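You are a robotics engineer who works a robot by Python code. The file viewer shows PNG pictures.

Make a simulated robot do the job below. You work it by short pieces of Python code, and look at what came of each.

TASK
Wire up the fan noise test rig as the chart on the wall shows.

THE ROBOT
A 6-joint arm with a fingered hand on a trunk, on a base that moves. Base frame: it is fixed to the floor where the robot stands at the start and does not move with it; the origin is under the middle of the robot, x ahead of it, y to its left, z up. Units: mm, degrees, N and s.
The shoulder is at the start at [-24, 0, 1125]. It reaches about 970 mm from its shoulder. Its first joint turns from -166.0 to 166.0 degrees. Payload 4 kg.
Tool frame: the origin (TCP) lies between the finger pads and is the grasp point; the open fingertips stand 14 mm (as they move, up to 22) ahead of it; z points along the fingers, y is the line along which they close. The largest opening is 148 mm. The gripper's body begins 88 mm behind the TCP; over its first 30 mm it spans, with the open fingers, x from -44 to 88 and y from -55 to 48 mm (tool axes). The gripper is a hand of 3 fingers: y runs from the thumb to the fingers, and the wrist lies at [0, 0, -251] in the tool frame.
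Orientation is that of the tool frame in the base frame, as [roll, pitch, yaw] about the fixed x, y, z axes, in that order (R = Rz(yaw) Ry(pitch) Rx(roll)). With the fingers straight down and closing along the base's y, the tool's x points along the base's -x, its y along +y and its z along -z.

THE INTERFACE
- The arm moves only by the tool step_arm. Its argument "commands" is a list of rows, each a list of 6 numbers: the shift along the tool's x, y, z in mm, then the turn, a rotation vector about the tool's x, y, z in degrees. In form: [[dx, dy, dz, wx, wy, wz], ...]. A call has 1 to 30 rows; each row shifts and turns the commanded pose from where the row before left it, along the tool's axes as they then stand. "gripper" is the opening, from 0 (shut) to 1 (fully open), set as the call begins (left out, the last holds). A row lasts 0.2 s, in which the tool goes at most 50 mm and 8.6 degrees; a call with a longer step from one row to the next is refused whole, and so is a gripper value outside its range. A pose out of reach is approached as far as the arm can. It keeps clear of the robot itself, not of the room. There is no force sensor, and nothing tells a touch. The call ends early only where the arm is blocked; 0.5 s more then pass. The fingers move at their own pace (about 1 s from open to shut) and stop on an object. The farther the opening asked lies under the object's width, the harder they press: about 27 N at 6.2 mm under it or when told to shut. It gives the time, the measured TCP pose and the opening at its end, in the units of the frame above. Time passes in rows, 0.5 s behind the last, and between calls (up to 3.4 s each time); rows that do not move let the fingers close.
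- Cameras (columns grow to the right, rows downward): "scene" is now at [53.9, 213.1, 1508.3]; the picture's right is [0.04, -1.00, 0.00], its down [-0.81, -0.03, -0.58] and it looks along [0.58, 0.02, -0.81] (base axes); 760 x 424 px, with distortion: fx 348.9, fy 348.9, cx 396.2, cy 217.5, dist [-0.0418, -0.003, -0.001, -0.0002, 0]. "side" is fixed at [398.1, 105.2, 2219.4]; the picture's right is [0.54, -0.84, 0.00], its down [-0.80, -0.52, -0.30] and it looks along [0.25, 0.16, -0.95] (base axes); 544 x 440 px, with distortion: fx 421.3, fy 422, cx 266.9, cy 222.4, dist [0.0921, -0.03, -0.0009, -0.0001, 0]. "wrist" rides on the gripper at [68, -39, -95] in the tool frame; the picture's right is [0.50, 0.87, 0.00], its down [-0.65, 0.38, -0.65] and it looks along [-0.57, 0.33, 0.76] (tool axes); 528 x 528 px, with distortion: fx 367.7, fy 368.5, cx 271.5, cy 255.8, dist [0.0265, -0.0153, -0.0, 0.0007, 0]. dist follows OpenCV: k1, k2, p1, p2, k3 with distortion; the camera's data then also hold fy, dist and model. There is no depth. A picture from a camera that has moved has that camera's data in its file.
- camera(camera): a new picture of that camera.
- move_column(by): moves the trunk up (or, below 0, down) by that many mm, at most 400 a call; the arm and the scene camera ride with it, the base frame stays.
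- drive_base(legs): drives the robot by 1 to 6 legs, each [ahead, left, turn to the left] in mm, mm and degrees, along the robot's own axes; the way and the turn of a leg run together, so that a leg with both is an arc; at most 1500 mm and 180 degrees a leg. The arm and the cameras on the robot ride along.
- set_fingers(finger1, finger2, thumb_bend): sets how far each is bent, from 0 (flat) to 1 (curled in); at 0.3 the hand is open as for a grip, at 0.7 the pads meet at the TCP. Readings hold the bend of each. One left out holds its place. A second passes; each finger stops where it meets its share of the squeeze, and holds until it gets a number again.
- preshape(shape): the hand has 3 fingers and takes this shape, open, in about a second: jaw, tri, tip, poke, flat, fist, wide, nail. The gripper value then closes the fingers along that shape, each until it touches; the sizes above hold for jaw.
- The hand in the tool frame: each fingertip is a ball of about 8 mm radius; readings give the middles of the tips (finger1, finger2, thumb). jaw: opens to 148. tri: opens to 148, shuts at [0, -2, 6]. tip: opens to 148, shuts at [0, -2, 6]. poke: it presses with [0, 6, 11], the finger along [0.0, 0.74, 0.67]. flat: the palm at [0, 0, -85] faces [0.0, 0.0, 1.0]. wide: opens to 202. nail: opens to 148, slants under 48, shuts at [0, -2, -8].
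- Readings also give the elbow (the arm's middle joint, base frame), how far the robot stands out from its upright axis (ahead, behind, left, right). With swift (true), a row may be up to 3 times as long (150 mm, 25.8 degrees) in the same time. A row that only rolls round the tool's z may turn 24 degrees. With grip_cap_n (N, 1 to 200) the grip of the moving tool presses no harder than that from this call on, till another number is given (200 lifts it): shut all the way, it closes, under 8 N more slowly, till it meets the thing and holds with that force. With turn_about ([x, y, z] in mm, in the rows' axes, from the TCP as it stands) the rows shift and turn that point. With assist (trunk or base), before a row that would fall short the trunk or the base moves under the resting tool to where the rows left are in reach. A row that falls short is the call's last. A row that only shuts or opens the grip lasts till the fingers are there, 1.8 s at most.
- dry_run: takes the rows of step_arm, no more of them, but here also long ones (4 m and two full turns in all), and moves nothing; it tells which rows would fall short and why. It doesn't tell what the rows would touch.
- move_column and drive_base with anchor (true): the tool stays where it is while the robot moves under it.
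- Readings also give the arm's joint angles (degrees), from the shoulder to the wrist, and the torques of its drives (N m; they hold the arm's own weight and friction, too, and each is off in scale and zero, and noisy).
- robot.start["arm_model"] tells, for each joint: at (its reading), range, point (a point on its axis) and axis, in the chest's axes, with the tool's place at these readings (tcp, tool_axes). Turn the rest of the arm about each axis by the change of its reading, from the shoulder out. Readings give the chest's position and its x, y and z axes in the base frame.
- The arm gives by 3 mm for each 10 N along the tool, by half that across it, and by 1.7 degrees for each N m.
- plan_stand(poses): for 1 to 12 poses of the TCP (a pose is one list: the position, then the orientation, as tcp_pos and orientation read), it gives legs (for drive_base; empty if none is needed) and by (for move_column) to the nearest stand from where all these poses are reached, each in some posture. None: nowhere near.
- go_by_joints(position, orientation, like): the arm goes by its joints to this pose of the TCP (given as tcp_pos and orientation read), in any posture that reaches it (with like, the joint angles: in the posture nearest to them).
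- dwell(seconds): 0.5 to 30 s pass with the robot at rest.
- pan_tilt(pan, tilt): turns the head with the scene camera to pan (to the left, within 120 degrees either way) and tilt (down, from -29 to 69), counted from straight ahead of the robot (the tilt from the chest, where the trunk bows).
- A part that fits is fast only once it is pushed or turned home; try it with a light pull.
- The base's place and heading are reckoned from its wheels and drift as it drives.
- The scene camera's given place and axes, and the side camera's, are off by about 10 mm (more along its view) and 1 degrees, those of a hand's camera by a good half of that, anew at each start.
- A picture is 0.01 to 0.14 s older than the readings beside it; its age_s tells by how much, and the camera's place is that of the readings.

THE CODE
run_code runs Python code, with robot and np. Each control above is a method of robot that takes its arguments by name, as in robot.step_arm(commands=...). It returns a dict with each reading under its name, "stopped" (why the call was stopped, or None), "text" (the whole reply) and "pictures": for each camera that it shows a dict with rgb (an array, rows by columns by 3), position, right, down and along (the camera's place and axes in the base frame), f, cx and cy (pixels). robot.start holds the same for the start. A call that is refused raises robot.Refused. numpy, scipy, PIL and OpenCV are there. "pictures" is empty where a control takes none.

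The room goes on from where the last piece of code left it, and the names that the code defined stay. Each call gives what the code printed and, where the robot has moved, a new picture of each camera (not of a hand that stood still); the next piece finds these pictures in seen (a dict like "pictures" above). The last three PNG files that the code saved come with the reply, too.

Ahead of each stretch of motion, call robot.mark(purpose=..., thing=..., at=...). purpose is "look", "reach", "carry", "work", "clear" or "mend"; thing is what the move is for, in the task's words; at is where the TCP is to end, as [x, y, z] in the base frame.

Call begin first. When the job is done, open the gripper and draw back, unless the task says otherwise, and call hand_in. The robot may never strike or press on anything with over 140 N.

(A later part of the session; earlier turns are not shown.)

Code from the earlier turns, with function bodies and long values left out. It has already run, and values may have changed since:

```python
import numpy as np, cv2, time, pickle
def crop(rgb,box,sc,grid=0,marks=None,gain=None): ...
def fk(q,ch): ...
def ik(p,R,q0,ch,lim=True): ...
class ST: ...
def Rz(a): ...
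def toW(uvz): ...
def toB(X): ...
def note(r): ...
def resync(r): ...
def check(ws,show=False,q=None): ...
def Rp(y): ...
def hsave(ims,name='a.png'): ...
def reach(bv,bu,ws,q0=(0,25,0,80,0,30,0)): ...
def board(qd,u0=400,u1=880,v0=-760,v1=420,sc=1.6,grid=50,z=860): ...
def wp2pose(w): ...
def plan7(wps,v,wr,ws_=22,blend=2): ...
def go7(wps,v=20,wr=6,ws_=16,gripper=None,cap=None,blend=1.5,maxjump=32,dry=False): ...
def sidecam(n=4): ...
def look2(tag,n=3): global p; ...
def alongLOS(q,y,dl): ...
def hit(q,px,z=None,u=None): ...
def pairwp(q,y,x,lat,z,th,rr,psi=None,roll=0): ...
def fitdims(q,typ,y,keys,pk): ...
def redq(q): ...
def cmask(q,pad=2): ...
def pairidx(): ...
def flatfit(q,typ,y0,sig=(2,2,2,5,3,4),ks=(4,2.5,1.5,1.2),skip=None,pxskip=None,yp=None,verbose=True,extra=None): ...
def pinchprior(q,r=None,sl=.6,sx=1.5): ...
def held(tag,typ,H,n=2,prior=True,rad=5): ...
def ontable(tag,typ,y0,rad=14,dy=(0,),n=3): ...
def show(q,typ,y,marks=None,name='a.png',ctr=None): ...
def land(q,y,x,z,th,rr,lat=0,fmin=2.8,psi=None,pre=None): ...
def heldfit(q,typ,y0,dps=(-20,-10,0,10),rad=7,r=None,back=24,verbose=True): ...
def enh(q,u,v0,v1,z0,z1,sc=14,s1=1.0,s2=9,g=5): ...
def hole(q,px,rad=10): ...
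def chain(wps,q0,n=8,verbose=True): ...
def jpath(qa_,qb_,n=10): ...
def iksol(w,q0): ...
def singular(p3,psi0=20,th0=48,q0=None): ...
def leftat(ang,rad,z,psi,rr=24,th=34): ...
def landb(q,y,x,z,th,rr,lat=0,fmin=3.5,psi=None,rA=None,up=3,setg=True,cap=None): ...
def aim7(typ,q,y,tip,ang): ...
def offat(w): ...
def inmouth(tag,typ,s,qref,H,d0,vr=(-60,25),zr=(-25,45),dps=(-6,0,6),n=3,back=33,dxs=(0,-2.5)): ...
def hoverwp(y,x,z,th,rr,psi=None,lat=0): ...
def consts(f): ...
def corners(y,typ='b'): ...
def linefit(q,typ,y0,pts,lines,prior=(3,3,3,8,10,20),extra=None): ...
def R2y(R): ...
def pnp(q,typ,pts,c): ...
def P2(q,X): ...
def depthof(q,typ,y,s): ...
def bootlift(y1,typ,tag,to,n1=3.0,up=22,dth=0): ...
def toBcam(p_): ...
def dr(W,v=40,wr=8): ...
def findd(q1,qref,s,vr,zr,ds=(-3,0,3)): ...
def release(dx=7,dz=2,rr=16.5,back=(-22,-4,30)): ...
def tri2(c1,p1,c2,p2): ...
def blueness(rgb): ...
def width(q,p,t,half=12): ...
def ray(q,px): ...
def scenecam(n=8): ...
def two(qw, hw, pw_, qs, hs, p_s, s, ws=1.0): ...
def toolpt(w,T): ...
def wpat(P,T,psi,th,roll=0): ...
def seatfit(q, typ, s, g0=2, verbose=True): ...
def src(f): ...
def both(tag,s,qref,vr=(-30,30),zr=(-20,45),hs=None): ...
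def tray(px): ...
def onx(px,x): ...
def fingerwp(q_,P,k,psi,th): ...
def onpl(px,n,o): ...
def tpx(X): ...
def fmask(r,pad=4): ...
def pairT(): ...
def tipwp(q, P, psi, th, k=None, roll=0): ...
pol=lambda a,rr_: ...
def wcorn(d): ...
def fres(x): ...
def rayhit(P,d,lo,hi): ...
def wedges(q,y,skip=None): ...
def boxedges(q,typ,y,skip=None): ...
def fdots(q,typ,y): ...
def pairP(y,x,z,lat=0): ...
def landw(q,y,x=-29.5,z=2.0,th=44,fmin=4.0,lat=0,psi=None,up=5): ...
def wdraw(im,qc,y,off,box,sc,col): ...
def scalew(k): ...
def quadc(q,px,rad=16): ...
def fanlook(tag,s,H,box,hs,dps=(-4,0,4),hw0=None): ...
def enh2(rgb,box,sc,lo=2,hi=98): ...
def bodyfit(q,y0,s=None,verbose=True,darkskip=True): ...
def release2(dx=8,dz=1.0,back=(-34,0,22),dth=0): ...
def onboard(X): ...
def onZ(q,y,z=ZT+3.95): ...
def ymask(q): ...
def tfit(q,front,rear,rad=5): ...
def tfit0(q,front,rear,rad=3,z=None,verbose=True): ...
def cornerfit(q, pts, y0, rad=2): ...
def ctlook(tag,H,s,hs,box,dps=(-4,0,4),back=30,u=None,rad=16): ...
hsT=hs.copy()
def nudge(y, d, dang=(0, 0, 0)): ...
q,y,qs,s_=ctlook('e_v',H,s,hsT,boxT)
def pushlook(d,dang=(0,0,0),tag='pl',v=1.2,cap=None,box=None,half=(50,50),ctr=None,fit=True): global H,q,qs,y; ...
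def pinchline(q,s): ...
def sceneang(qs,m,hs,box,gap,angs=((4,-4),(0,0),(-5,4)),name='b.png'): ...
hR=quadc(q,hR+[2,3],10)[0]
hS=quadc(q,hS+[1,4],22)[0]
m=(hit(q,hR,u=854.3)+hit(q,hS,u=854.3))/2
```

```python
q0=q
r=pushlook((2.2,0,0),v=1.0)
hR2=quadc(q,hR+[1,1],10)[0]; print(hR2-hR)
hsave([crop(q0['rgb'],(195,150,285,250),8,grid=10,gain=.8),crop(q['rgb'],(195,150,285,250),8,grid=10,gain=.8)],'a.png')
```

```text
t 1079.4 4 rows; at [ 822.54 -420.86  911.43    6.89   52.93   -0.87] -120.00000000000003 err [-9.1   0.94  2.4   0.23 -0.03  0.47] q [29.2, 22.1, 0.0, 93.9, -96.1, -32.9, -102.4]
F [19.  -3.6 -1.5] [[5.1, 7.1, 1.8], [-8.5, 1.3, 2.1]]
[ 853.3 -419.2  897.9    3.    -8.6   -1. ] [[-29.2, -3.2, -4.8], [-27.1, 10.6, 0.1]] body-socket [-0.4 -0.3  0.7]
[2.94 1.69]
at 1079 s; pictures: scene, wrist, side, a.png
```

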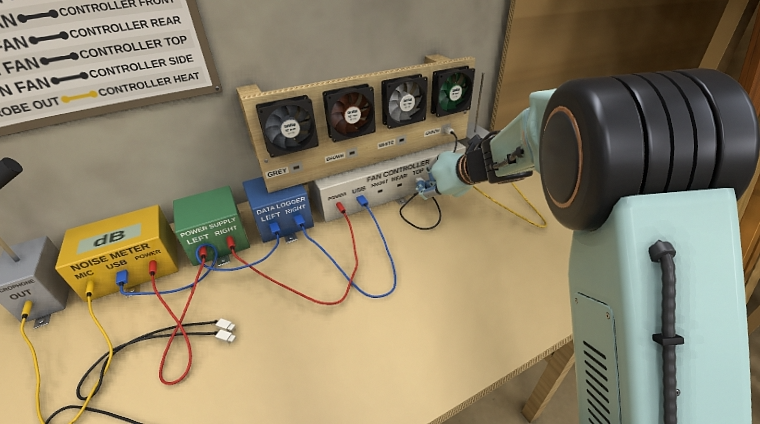

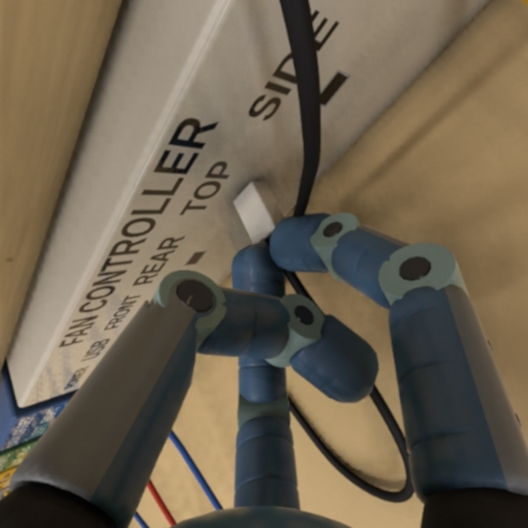

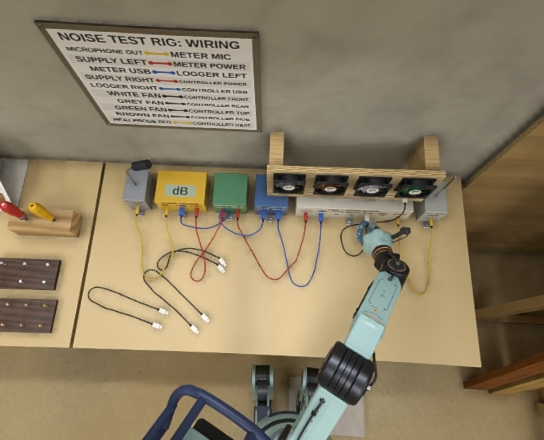

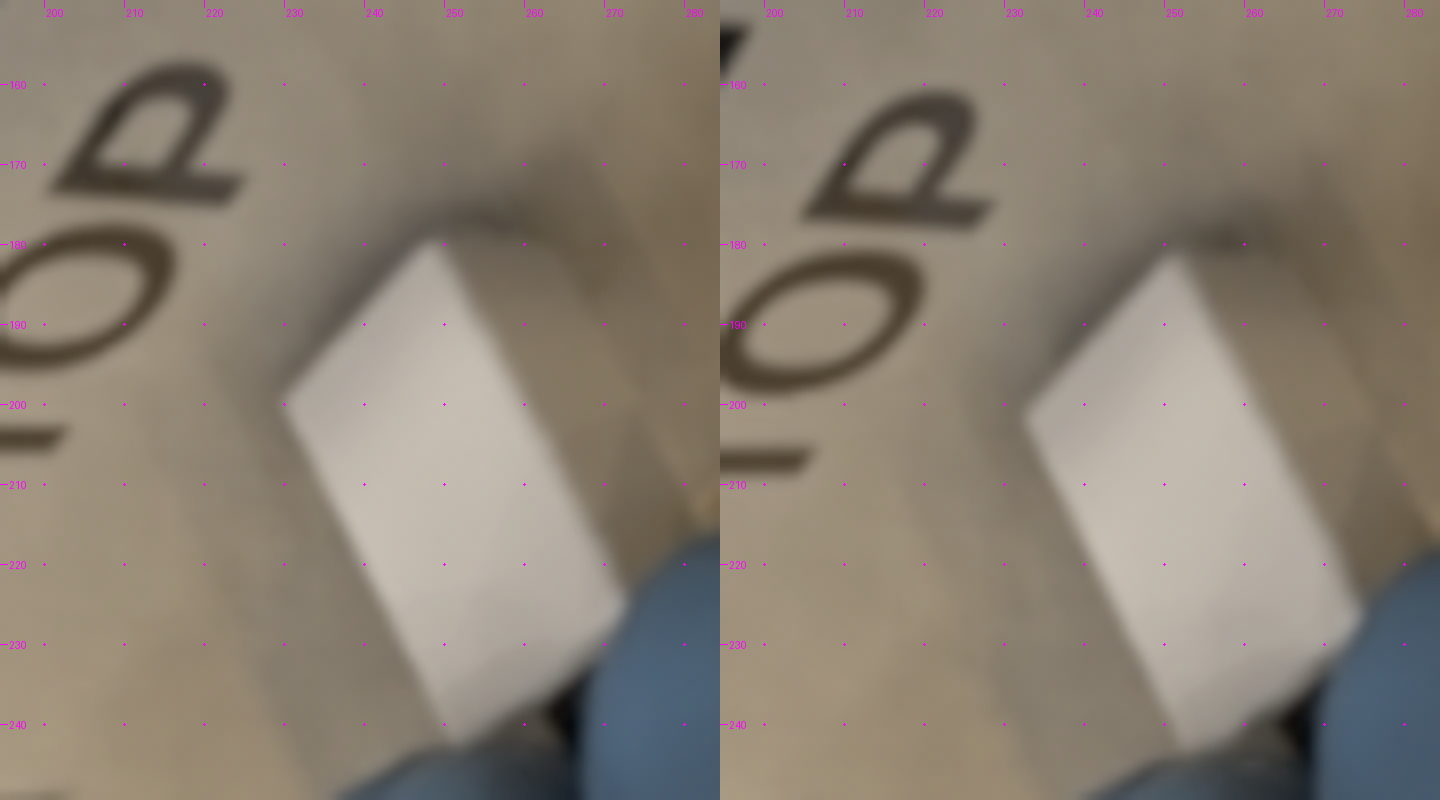

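```python
r=release2(dx=8,dz=0.8,back=(-40,0,30))
q=look2('e_w',5); qs=scenecam(6)
hsave([crop(q['rgb'],(130,40,330,220),5,grid=10,gain=.8),crop(qs['rgb'],(380,110,520,250),6,grid=10,gain=1.0)],'a.png')
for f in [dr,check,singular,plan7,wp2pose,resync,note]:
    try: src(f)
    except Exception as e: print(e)
```

```text
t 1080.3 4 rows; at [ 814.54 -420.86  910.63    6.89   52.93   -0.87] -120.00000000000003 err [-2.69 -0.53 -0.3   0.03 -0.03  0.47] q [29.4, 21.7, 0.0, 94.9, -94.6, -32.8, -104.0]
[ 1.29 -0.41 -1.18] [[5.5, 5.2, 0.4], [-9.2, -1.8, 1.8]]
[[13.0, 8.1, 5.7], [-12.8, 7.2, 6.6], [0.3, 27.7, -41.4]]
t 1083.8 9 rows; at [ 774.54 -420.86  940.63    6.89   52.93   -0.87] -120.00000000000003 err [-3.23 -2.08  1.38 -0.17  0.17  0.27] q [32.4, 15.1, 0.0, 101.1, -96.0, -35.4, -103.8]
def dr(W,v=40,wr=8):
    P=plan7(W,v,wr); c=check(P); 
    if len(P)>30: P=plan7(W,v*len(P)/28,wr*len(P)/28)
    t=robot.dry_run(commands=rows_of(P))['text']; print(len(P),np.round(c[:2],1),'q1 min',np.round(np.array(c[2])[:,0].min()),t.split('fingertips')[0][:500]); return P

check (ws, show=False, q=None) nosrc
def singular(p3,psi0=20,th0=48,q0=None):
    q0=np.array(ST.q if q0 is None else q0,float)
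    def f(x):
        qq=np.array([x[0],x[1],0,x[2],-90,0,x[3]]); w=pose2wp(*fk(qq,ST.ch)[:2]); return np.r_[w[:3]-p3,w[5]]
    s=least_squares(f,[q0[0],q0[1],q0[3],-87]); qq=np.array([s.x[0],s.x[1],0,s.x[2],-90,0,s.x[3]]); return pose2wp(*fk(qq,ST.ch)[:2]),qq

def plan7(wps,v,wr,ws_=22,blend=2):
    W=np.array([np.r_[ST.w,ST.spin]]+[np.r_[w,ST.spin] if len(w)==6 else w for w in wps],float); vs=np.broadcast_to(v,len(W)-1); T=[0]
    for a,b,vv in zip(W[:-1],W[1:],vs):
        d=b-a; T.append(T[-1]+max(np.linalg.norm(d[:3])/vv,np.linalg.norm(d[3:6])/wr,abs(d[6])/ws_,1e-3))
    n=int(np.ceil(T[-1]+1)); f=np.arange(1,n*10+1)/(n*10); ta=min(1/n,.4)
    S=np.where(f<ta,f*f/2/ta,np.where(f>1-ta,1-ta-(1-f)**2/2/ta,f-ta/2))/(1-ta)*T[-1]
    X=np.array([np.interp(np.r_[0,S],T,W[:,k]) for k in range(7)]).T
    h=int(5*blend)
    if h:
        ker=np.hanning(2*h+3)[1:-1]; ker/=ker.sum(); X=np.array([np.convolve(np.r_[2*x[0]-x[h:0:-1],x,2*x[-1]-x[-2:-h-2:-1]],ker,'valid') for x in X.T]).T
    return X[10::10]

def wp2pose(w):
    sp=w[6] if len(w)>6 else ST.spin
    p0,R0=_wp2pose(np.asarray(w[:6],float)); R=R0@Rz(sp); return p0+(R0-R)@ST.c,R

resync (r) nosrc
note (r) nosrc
at 1084 s; pictures: scene, wrist, side, a.png
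```

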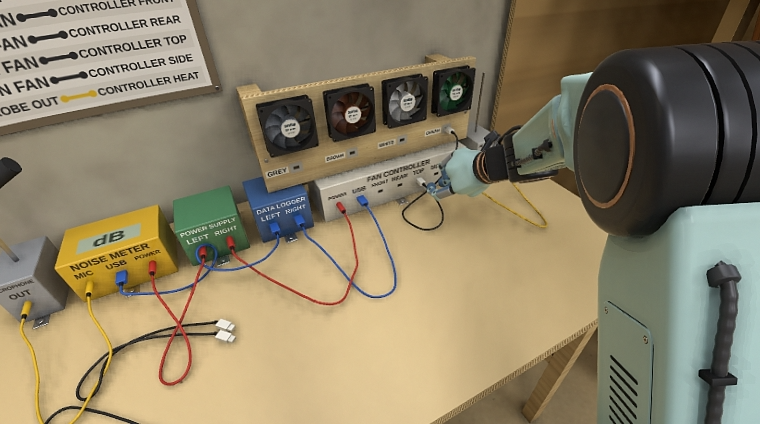

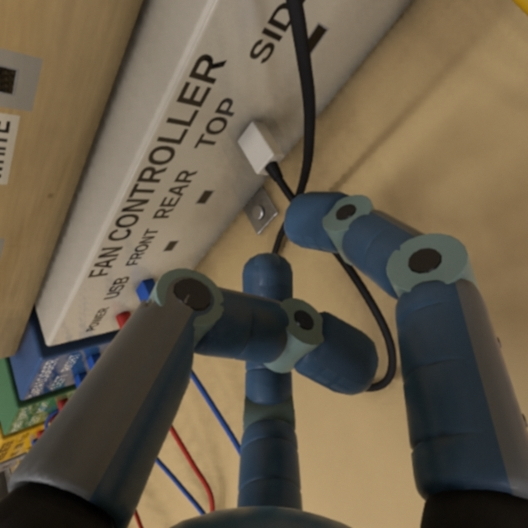

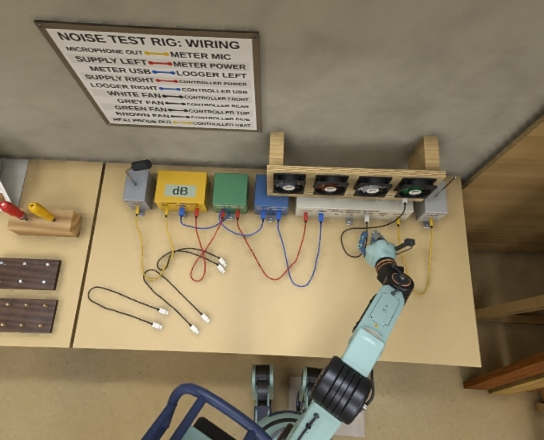

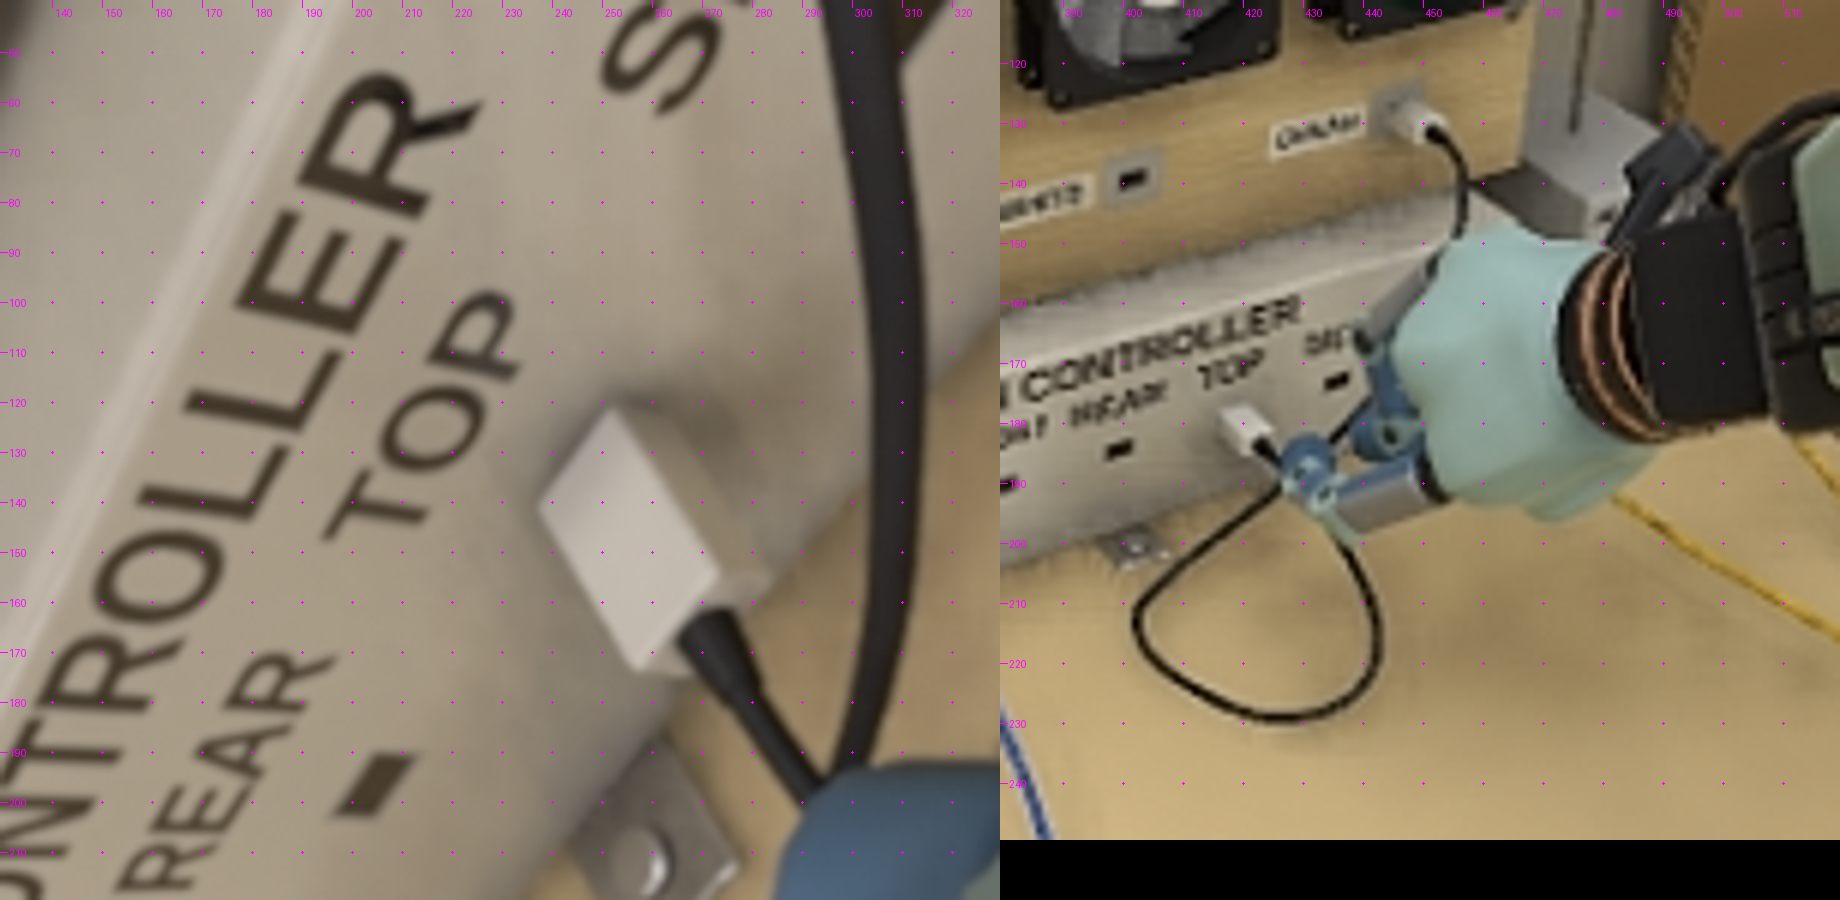

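```python
qd=sidecam(8); im=board(qd,400,880,-560,520,1.7,50); im.save('a.png')
im=board(qd,420,780,-20,480,3.6,20); im.save('b.png')
print(ST.ch, ST.q, ST.ang, ST.c)
import inspect
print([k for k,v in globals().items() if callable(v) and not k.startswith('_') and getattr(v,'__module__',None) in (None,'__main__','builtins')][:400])
```

```text
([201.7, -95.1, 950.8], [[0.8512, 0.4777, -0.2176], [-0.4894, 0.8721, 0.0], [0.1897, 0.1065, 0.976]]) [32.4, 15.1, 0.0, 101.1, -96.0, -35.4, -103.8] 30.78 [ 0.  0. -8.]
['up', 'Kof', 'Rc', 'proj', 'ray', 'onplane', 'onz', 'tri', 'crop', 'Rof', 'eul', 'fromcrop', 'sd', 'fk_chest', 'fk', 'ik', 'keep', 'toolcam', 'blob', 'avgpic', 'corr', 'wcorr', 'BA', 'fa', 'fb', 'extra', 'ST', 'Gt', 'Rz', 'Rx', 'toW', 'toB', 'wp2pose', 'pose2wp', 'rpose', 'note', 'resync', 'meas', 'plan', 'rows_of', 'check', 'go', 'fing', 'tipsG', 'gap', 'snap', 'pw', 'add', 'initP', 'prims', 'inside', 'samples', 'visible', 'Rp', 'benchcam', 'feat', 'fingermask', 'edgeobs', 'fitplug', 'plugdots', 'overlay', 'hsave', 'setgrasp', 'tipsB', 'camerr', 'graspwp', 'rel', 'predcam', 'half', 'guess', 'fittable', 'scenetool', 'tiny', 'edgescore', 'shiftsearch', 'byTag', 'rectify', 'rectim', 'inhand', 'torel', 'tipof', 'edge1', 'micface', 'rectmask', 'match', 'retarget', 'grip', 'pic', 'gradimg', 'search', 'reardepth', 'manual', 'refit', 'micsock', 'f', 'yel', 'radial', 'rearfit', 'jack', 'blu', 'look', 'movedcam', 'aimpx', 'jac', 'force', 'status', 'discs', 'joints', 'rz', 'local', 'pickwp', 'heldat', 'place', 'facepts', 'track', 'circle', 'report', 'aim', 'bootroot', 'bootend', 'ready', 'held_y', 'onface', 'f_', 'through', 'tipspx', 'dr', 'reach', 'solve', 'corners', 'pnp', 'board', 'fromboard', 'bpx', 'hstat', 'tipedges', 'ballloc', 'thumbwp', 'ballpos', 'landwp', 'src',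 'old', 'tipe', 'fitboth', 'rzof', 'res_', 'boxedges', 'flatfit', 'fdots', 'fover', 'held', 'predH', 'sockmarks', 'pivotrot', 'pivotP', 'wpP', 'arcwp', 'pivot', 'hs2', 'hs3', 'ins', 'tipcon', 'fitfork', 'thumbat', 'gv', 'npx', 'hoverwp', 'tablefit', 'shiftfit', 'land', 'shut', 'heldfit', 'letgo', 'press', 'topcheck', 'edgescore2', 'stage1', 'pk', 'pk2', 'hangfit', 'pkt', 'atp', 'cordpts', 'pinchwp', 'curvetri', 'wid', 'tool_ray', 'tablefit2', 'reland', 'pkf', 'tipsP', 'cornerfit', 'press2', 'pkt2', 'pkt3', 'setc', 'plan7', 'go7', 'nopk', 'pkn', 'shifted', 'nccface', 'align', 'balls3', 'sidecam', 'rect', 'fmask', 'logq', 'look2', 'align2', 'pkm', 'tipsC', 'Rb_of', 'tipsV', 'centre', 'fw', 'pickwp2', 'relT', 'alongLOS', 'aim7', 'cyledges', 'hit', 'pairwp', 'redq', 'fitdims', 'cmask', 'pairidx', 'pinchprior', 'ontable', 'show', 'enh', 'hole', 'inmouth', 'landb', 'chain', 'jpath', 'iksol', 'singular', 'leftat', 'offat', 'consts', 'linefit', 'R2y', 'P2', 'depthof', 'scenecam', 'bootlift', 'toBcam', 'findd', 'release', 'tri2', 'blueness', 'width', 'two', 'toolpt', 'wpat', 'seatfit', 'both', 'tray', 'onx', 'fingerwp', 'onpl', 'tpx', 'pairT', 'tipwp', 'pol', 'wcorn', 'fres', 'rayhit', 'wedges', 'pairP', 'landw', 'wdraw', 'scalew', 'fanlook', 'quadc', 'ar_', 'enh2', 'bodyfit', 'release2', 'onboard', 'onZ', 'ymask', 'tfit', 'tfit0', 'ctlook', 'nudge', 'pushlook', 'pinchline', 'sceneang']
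at 1084 s; pictures: a.png, b.png
```

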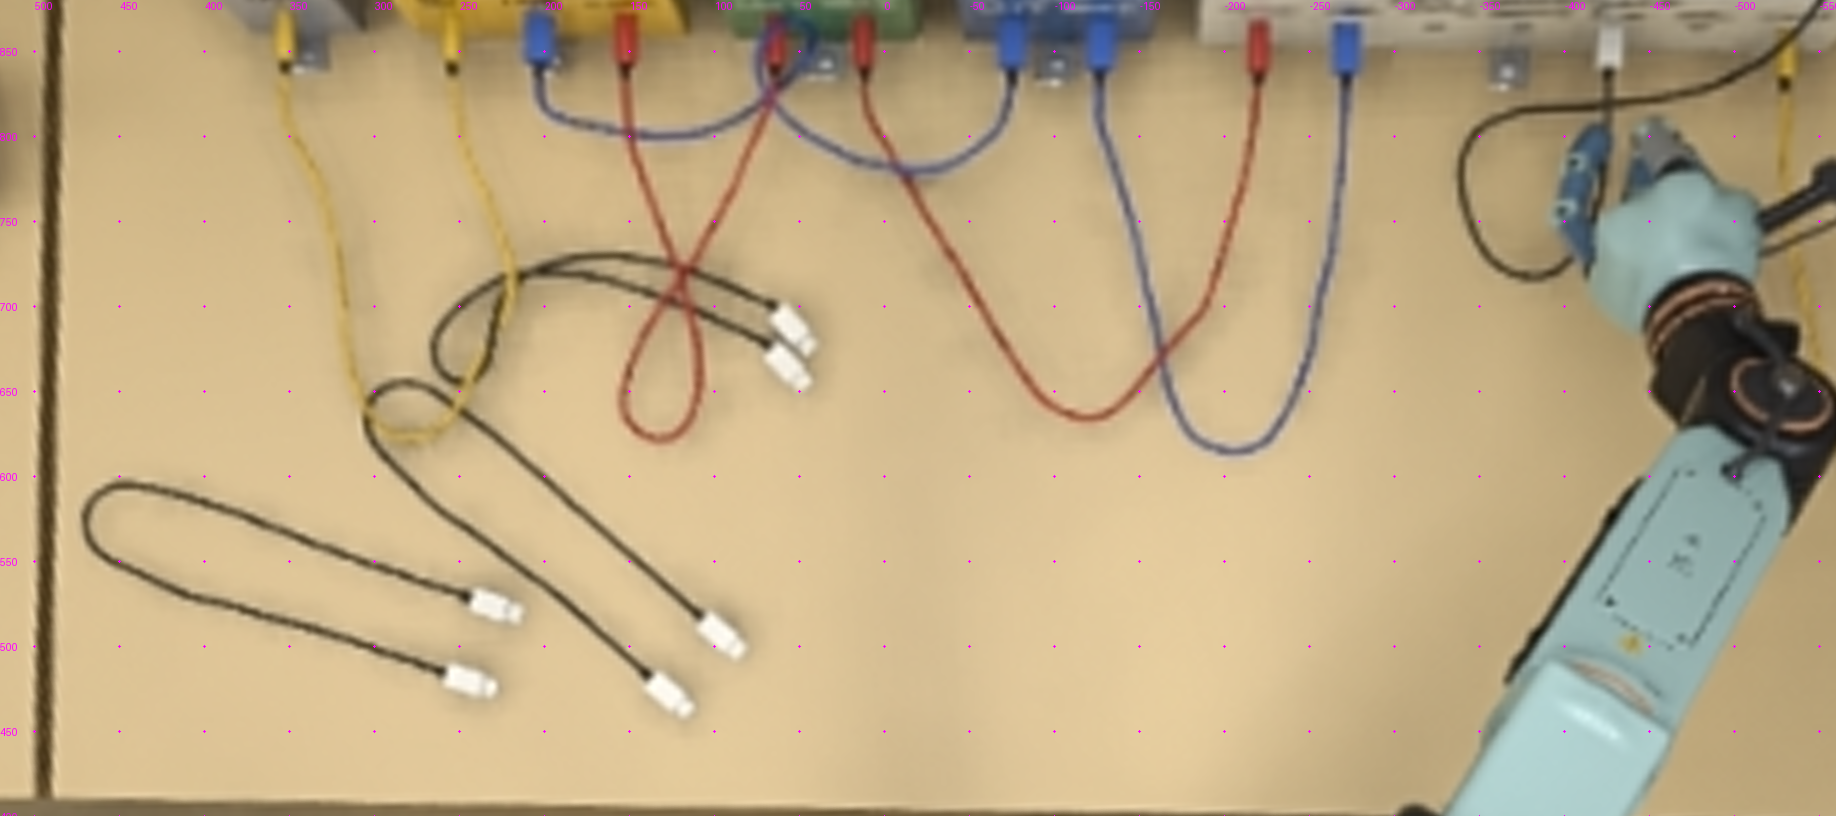

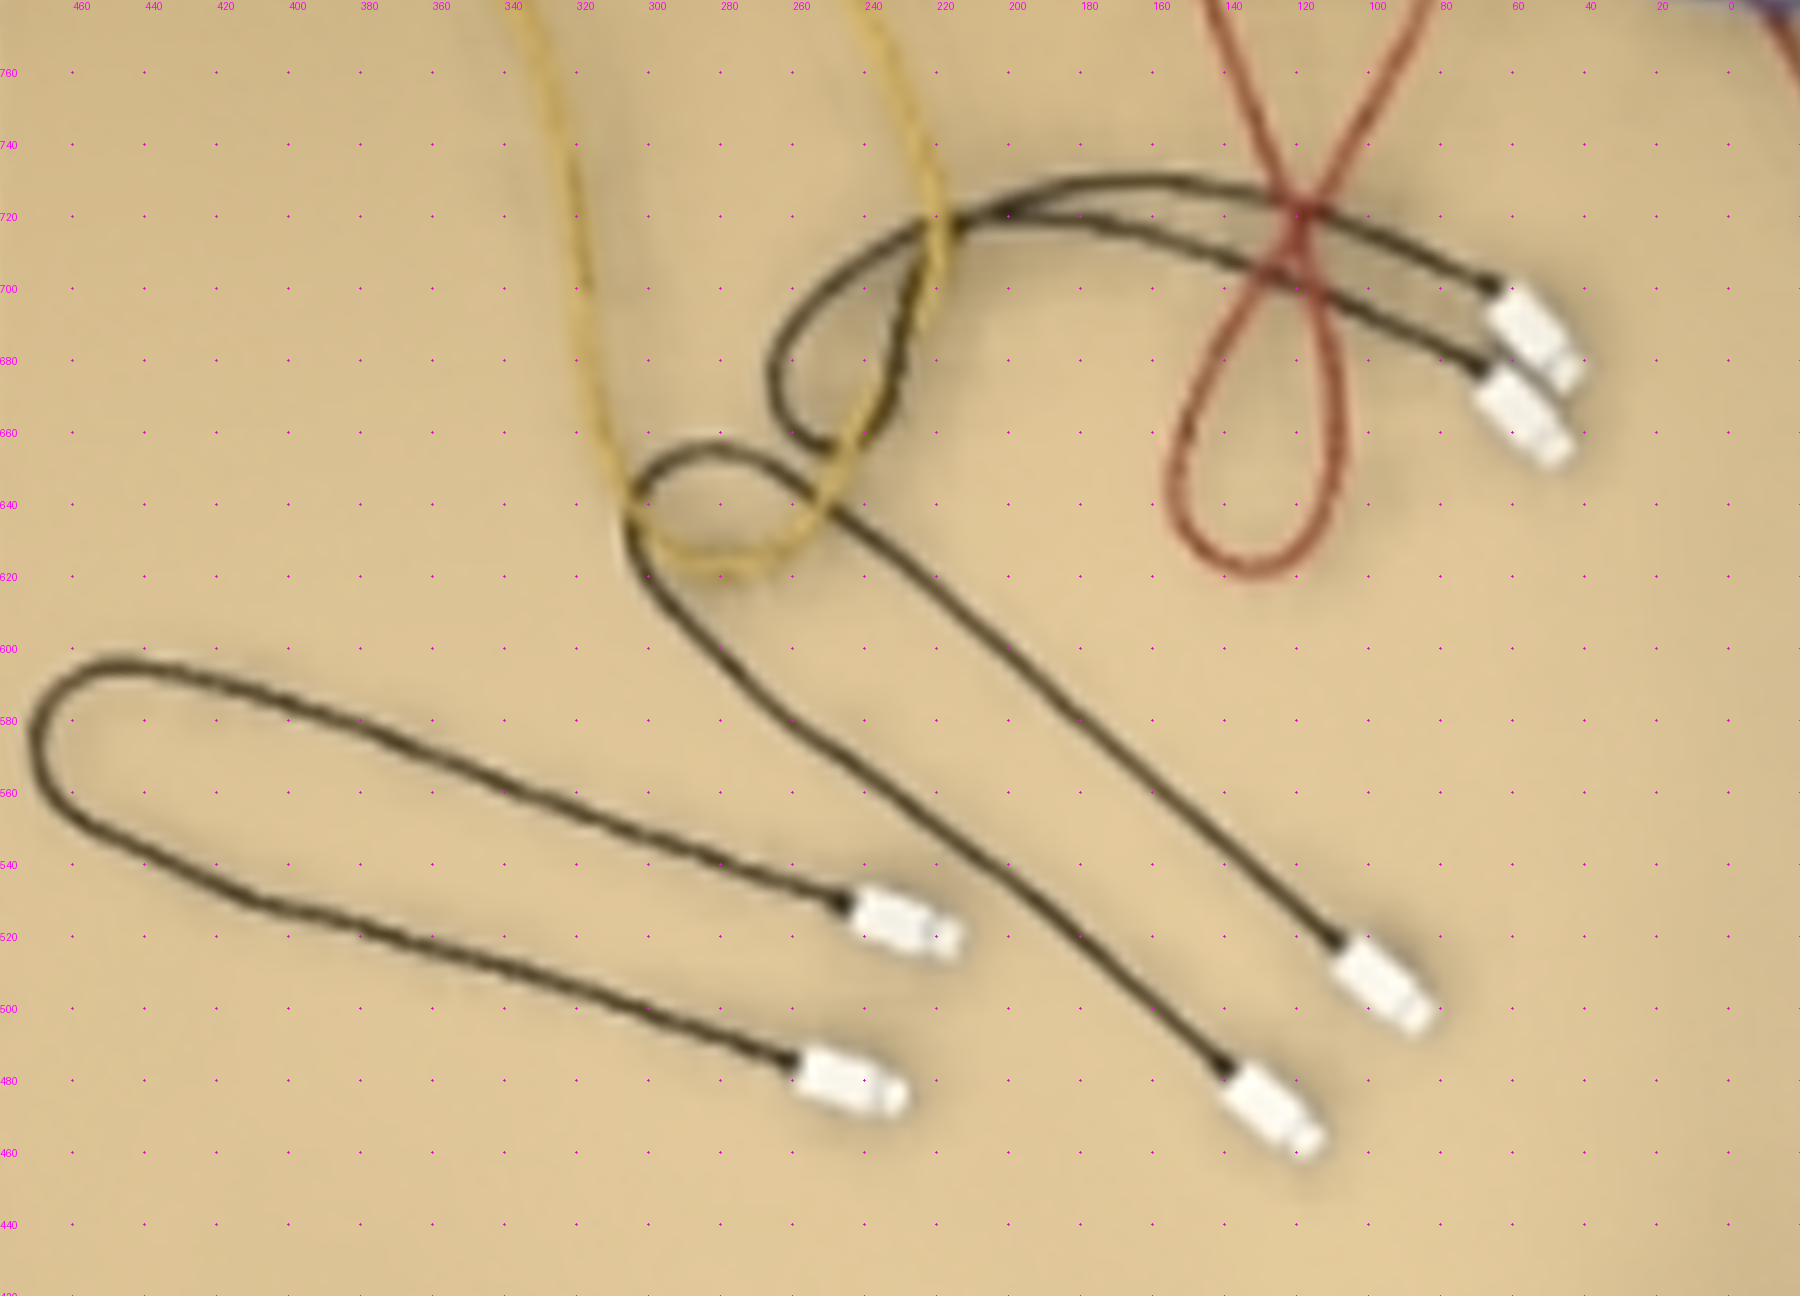

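```python
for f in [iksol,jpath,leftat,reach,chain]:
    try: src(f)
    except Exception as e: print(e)
import inspect
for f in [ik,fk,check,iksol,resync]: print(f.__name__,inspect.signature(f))
print(toB(np.r_[ST.ch[0]]), robot.start['arm_model'])
print(ST.r['text'])
```

```text
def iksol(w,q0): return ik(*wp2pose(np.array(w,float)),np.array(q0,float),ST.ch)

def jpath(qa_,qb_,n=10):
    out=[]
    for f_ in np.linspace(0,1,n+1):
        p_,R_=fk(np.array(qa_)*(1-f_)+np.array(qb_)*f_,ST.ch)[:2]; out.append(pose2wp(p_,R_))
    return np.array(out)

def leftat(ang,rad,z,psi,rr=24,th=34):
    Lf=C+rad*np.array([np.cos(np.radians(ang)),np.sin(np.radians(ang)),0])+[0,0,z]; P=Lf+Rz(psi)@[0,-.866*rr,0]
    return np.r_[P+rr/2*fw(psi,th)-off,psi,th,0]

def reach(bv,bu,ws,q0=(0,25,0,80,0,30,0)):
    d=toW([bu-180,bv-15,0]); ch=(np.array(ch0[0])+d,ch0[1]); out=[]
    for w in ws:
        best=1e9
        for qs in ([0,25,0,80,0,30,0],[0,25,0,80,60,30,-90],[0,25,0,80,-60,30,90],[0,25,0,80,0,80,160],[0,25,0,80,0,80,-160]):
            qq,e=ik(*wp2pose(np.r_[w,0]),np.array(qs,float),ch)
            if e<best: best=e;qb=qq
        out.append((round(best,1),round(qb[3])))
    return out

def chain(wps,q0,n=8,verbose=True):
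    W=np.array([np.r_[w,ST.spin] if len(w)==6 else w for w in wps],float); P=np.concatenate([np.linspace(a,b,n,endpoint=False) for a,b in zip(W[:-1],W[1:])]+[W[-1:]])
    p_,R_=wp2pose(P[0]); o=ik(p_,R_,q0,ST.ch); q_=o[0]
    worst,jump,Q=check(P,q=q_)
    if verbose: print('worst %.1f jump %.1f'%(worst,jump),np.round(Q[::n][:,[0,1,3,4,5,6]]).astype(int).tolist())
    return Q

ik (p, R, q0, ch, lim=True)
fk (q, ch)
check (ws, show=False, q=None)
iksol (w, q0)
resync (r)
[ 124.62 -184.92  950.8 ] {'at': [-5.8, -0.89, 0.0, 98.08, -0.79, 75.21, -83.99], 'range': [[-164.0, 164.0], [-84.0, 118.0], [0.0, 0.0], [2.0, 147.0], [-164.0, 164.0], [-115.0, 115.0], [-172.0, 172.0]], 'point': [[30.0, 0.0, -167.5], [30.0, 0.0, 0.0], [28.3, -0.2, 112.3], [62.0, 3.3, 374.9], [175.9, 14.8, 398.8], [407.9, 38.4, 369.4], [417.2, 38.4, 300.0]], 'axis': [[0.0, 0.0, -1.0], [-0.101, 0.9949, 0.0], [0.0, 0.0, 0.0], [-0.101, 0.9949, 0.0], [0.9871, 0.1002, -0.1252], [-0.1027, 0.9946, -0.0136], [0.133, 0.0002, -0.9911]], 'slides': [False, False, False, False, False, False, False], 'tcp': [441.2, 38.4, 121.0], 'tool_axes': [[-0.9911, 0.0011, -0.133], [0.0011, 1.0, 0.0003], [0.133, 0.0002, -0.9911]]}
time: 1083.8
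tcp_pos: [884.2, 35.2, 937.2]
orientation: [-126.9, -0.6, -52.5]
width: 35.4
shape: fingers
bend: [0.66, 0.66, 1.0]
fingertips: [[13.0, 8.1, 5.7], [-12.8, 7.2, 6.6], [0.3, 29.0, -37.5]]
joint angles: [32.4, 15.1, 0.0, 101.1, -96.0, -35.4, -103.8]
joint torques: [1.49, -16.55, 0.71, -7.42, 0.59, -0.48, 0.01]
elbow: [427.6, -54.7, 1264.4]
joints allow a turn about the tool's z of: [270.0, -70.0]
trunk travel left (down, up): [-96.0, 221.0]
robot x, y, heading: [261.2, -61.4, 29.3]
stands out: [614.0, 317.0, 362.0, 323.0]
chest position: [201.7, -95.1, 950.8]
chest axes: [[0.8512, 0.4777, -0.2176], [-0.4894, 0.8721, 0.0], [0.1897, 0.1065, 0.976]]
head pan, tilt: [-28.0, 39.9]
at 1084 s; pictures: none, as the robot has not moved
```

```python
PK={'A1':(700,66,-135),'A2':(678,69,-130),'B1':(519,110,-130),'B2':(484,141,-131),'C1':(529,247,-108),'C2':(486,261,-105)}
def chat(dv,du=0,dz=0):
    return (list(np.array(ST.ch[0])+Rz(ST.ang)@[du,dv,dz]),ST.ch[1])
seeds=[[q1,25,0,90,q4,q5,q6] for q1 in (0,) for q4,q5,q6 in [(-90,-60,-90),(-90,60,-90),(90,60,-90),(90,-60,90),(0,90,0),(0,90,120),(0,90,-120),(-60,90,-150),(60,90,150),(140,-90,0),(-140,-90,0),(-60,90,150),(60,90,-150)]]
def sols(w,ch):
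    out=[]; p_,R_=wp2pose(np.r_[w,-120])
    for s0 in seeds:
        qq,e=ik(p_,R_,np.array(s0,float),ch)
        if e<1 and not any(np.abs(qq-o).max()<3 for o in out): out.append(qq)
    return out
T=pairT()
print(Rz(ST.ang)@[0,100,0], toW([0,100,0])-toW([0,0,0]))
for dv in (0,150,300,450):
    print('dv',dv)
    for k,(u,v,yaw) in PK.items():
        w=wpat(np.array([u,v,864.]),T,yaw,44,0)
        print(' ',k,[np.round(o[[0,1,3,4,5,6]]).astype(int).tolist() for o in sols(w,chat(dv))])
```

```text
[-51.17  85.91   0.  ] [-51.17  85.91   0.  ]
dv 0
  A1 []
  A2 []
  B1 [[-46, 40, 64, -12, 111, -3]]
  B2 [[-50, 40, 66, -8, 110, 3]]
  C1 []
  C2 []
dv 150
  A1 []
  A2 [[-23, 46, 49, -25, 113, -29], [-23, 46, 49, 155, -113, 151]]
  B1 [[-34, 25, 90, -18, 98, -11], [-34, 25, 90, 162, -98, 169]]
  B2 [[-38, 24, 93, -15, 97, -6]]
  C1 [[-50, 37, 71, -24, 105, -18], [-50, 37, 71, 156, -105, 162]]
  C2 [[-55, 35, 78, -23, 103, -15], [-55, 35, 78, 157, -103, 166]]
dv 300
  A1 [[-8, 44, 52, -28, 108, -38], [-8, 44, 52, 152, -108, 142]]
  A2 [[-10, 37, 64, -30, 101, -38], [-10, 37, 64, 150, -101, 142]]
  B1 [[-18, 16, 104, -26, 88, -22], [-18, 16, 104, 154, -88, 158]]
  B2 [[-23, 14, 108, -23, 88, -17], [-23, 14, 108, 157, -88, 163]]
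  C1 [[-39, 22, 97, -30, 91, -23], [-39, 22, 97, 150, -91, 157]]
  C2 [[-44, 19, 104, -29, 90, -19], [-44, 19, 104, 151, -90, 161]]
dv 450
  A1 [[5, 44, 51, -33, 101, -50], [5, 44, 52, 147, -101, 130]]
  A2 [[4, 37, 65, -34, 93, -49], [4, 36, 65, 146, -93, 131]]
  B1 [[1, 14, 107, -34, 79, -36], [1, 14, 107, 146, -79, 144]]
  B2 [[-3, 10, 114, -32, 79, -31], [-3, 10, 114, 148, -79, 149]]
  C1 [[-22, 12, 112, -38, 80, -32], [-22, 12, 112, 142, -80, 148]]
  C2 [[-27, 7, 120, -38, 78, -28], [-27, 7, 120, 142, -78, 152]]
at 1084 s; pictures: none, as the robot has not moved
```

```python
SK={'grey':(888,-151,988),'brown':(888,-274,988),'white':(888,-394,988),'front':(854,-319,897),'rear':(854,-369,897),'side':(854,-469,897)}
fmt=lambda S:[np.round(o[[0,1,3,4,5,6]]).astype(int).tolist() for o in S]
for dv,dz in ((190,0),(230,0),(230,-60),(230,60)):
    print('dv',dv,dz)
    for k,(u,v,yaw,th) in {'A1':(702,69,-128,48),'A1b':(702,69,-128,52),'B1':(519,110,-130,46),'C1':(529,247,-108,46)}.items():
        print(' ',k,fmt(sols(wpat(np.array([u,v,864.]),T,yaw,th,0),chat(dv,0,dz)))[:1])
    for k,s_ in SK.items():
        print(' ',k,fmt(sols(wpat(np.array(s_)+[-22,0,2.],T,5,45,0),chat(dv,0,dz))))
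```

```text
dv 190 0
  A1 []
  A1b []
  B1 [[-30, 23, 94, -20, 97, -14]]
  C1 [[-48, 34, 79, -26, 103, -18]]
  grey [[18, 18, 78, -143, -34, -46], [18, 18, 78, 37, 34, 134]]
  brown [[30, 28, 63, -137, -46, -56], [30, 28, 63, 43, 46, 124]]
  white [[40, 47, 29, -138, -63, -52], [40, 47, 29, 42, 63, 128]]
  front [[35, 31, 74, -123, -41, -75], [35, 31, 74, 57, 41, 105]]
  rear [[39, 37, 64, -125, -46, -74], [39, 37, 64, 55, 46, 106]]
  side [[45, 55, 30, -132, -61, -64], [45, 55, 30, 48, 61, 116]]
dv 230 0
  A1 [[-17, 47, 47, -32, 113, -38]]
  A1b []
  B1 [[-26, 21, 98, -22, 94, -16]]
  C1 [[-45, 30, 86, -28, 99, -20]]
  grey [[22, 21, 74, -140, -38, -51], [22, 21, 74, 40, 38, 129]]
  brown [[34, 33, 55, -137, -51, -56], [34, 33, 55, 43, 51, 124]]
  white []
  front [[38, 36, 66, -125, -45, -74], [38, 36, 66, 55, 45, 106]]
  rear [[41, 42, 54, -127, -51, -71], [41, 42, 54, 53, 51, 109]]
  side []
dv 230 -60
  A1 []
  A1b []
  B1 [[-27, 16, 94, -22, 102, -19]]
  C1 [[-46, 26, 82, -28, 106, -22]]
  grey [[23, 20, 66, -146, -46, -43], [23, 20, 66, 34, 46, 137]]
  brown [[34, 33, 44, -141, -59, -48], [34, 33, 44, 39, 59, 132]]
  white []
  front [[39, 33, 60, -130, -50, -66], [39, 33, 60, 50, 50, 114]]
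  rear [[42, 41, 47, -132, -57, -64], [42, 41, 47, 48, 57, 116]]
  side []
dv 230 60
  A1 [[-17, 51, 50, -31, 107, -34]]
  A1b [[-17, 54, 45, -33, 112, -35]]
  B1 [[-25, 26, 100, -23, 87, -14]]
  C1 [[-44, 34, 88, -28, 93, -17]]
  grey [[22, 23, 80, -132, -32, -60], [22, 23, 80, 48, 32, 120]]
  brown [[33, 34, 63, -131, -44, -64], [33, 34, 63, 49, 44, 116]]
  white [[41, 59, 16, -137, -65, -53], [41, 59, 16, 43, 65, 127]]
  front [[37, 39, 70, -118, -40, -83], [37, 39, 70, 62, 40, 97]]
  rear [[41, 45, 58, -122, -46, -79], [41, 45, 58, 58, 46, 101]]
  side []
at 1084 s; pictures: none, as the robot has not moved
```

```python
for dv in (170,200,240,280):
    print('dv',dv)
    for yaw,th in ((-128,40),(-128,44),(-118,40),(-118,44)):
        print(' ',yaw,th,fmt(sols(wpat(np.array([702,69,864.]),T,yaw,th,0),chat(dv)))[:1])
for dv in (150,170,200):
    for (u,v,yaw) in ((540,-10,130),(540,10,140),(560,-120,125),(520,0,150)):
        print(dv,(u,v,yaw),fmt(sols(wpat(np.array([u,v,864.]),T,yaw,44,0),chat(dv))))
qs=scenecam(8); hsave([crop(qs['rgb'],(20,290,250,424),8,grid=0,gain=1.0)],'a.png')
```

```text
dv 170
  -128 40 [[-21, 45, 47, -26, 110, -33]]
  -128 44 [[-21, 49, 42, -28, 115, -34]]
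  -118 40 [[-23, 42, 55, -30, 103, -39]]
  -118 44 [[-23, 44, 52, -32, 107, -39]]
dv 200
  -128 40 [[-18, 43, 51, -26, 107, -35]]
  -128 44 [[-19, 46, 47, -29, 111, -35]]
  -118 40 [[-20, 39, 59, -31, 101, -40]]
  -118 44 [[-21, 42, 56, -33, 104, -40]]
dv 240
  -128 40 [[-15, 41, 56, -27, 104, -37]]
  -128 44 [[-15, 44, 52, -30, 108, -37]]
  -118 40 [[-17, 37, 63, -32, 97, -42]]
  -118 44 [[-17, 39, 61, -34, 101, -42]]
dv 280
  -128 40 [[-11, 39, 59, -28, 101, -40]]
  -128 44 [[-12, 42, 55, -31, 105, -40]]
  -118 40 [[-13, 35, 66, -33, 94, -45]]
  -118 44 [[-14, 37, 64, -35, 98, -44]]
150 (540, -10, 130) [[11, 18, 100, -153, -88, -154], [11, 18, 100, 27, 88, 26]]
150 (540, 10, 140) [[6, 19, 97, -157, -90, -156], [6, 19, 97, 23, 90, 24]]
150 (560, -120, 125) [[24, 24, 90, -156, -95, -159], [24, 24, 90, 24, 95, 21]]
150 (520, 0, 150) [[4, 19, 98, -163, -92, -162], [4, 19, 98, 17, 92, 18]]
170 (540, -10, 130) [[14, 18, 99, -154, -89, -156], [14, 18, 99, 26, 89, 24]]
170 (540, 10, 140) [[8, 20, 96, -158, -91, -158], [8, 20, 96, 22, 91, 22]]
170 (560, -120, 125) [[26, 26, 88, -157, -97, -160], [26, 26, 88, 23, 97, 20]]
170 (520, 0, 150) [[7, 19, 98, -164, -93, -164], [7, 19, 98, 16, 93, 16]]
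200 (540, -10, 130) [[17, 20, 97, -156, -91, -158], [17, 20, 97, 24, 91, 22]]
200 (540, 10, 140) [[12, 21, 95, -160, -93, -161], [12, 21, 95, 20, 93, 19]]
200 (560, -120, 125) [[29, 28, 84, -158, -99, -162], [29, 28, 84, 22, 99, 18]]
200 (520, 0, 150) [[10, 20, 96, 14, 94, 13]]
at 1084 s; pictures: a.png
```

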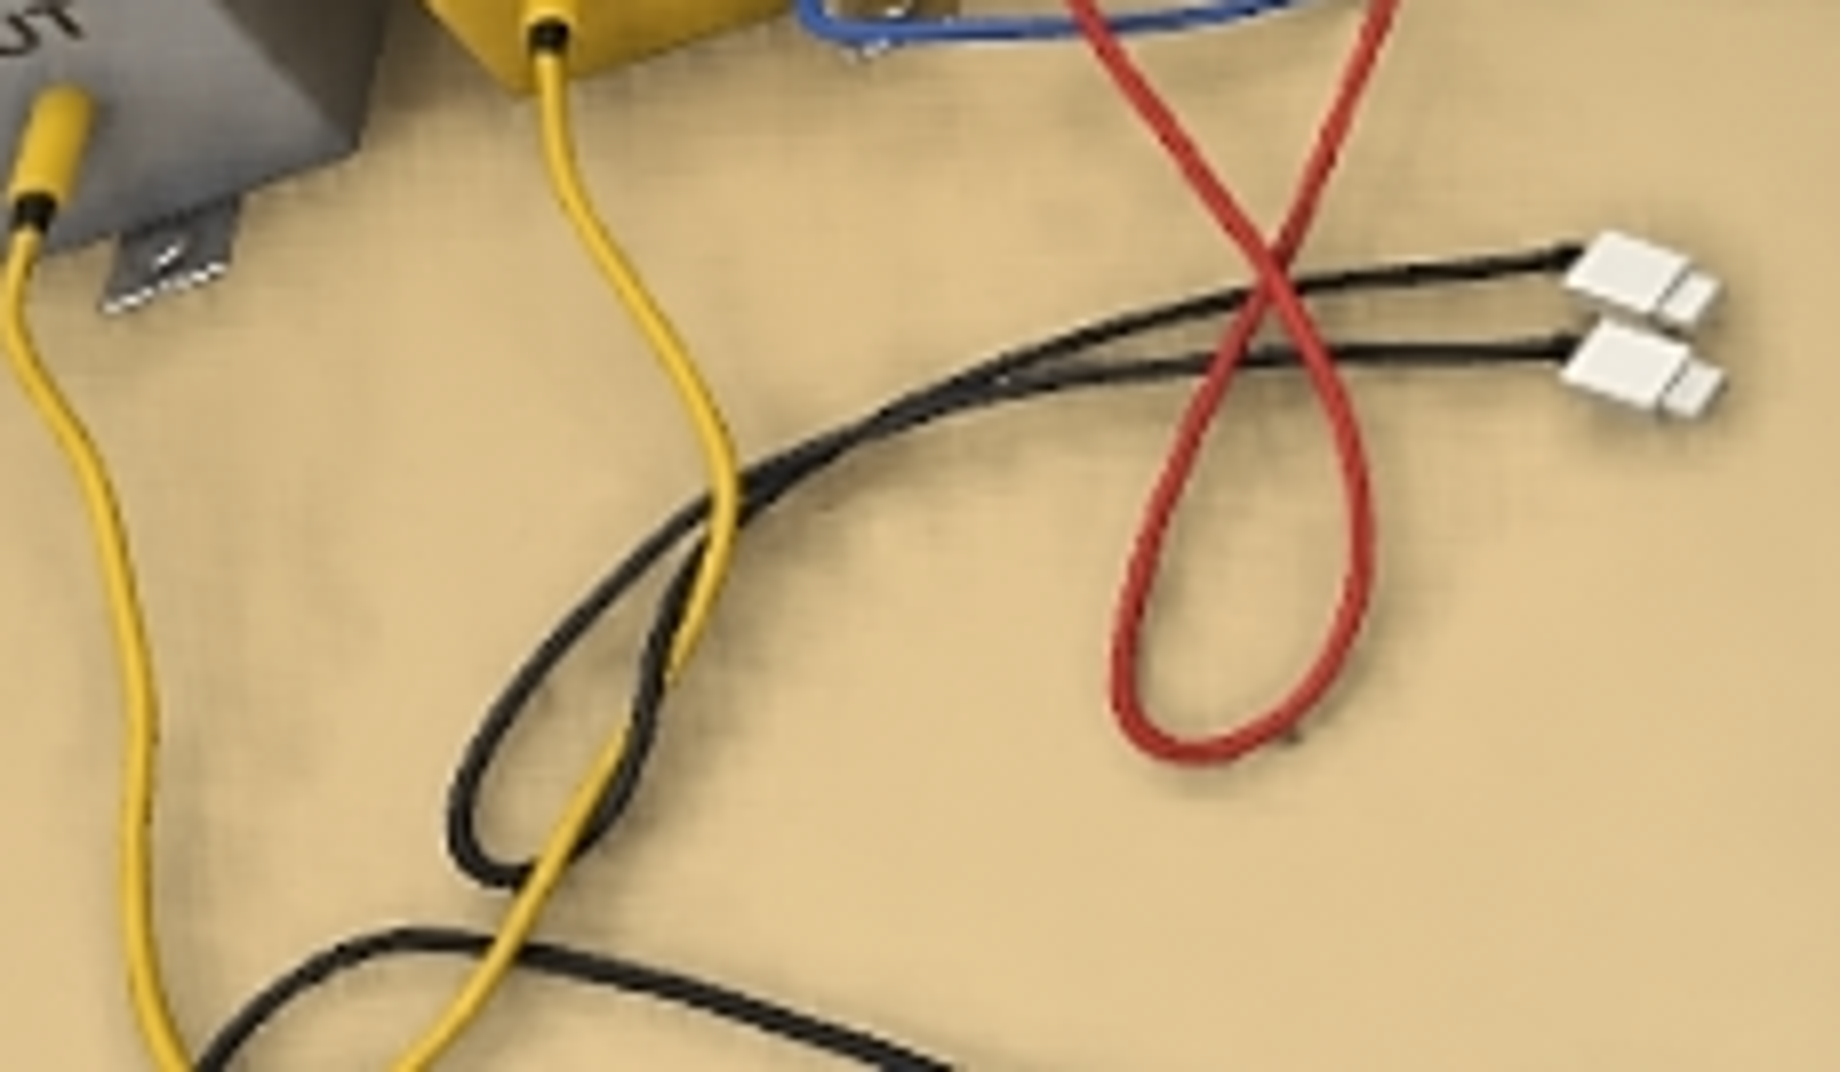

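```python
S,qS=singular(np.array([660,-330,1010.]),0,48,q0=[20,3,0,114,-87,2,-90]); print(S,qS)
dS=np.array([-10,22,2,-15,0,0.])
W=[[735,-410,985,5,S[4]+3,0],S-dS,S+dS,[600,-170,1030,-70,44,0]]
go7(W,v=30,wr=8,dry=True); P=dr(W)
```

```text
[ 660.   -330.   1010.    -18.64   54.68   -0.  ] [ 15.19 -14.18   0.   127.42 -90.     0.   -86.  ]
dry 15 0.0 13.6 [[33, 13, 103, -94, -35, -105], [34, 9, 107, -91, -37, -108], [34, 4, 112, -89, -36, -108], [32, -1, 117, -89, -32, -106], [30, -6, 121, -90, -27, -102], [26, -11, 125, -91, -20, -96], [19, -13, 127, -88, -7, -92], [12, -15, 128, -85, 6, -88], [4, -15, 127, -81, 19, -84], [-4, -14, 125, -75, 33, -82], [-12, -13, 122, -68, 46, -80], [-19, -10, 118, -63, 58, -77], [-24, -7, 113, -58, 68, -73], [-28, -4, 108, -53, 76, -69], [-30, -2, 105, -51, 80, -66]] [-30.  -2.   0. 105. -51.  80. -66.]
14 [ 0.  13.4] q1 min -30.0 every row is in reach
at 1084 s; pictures: scene, wrist, side
```

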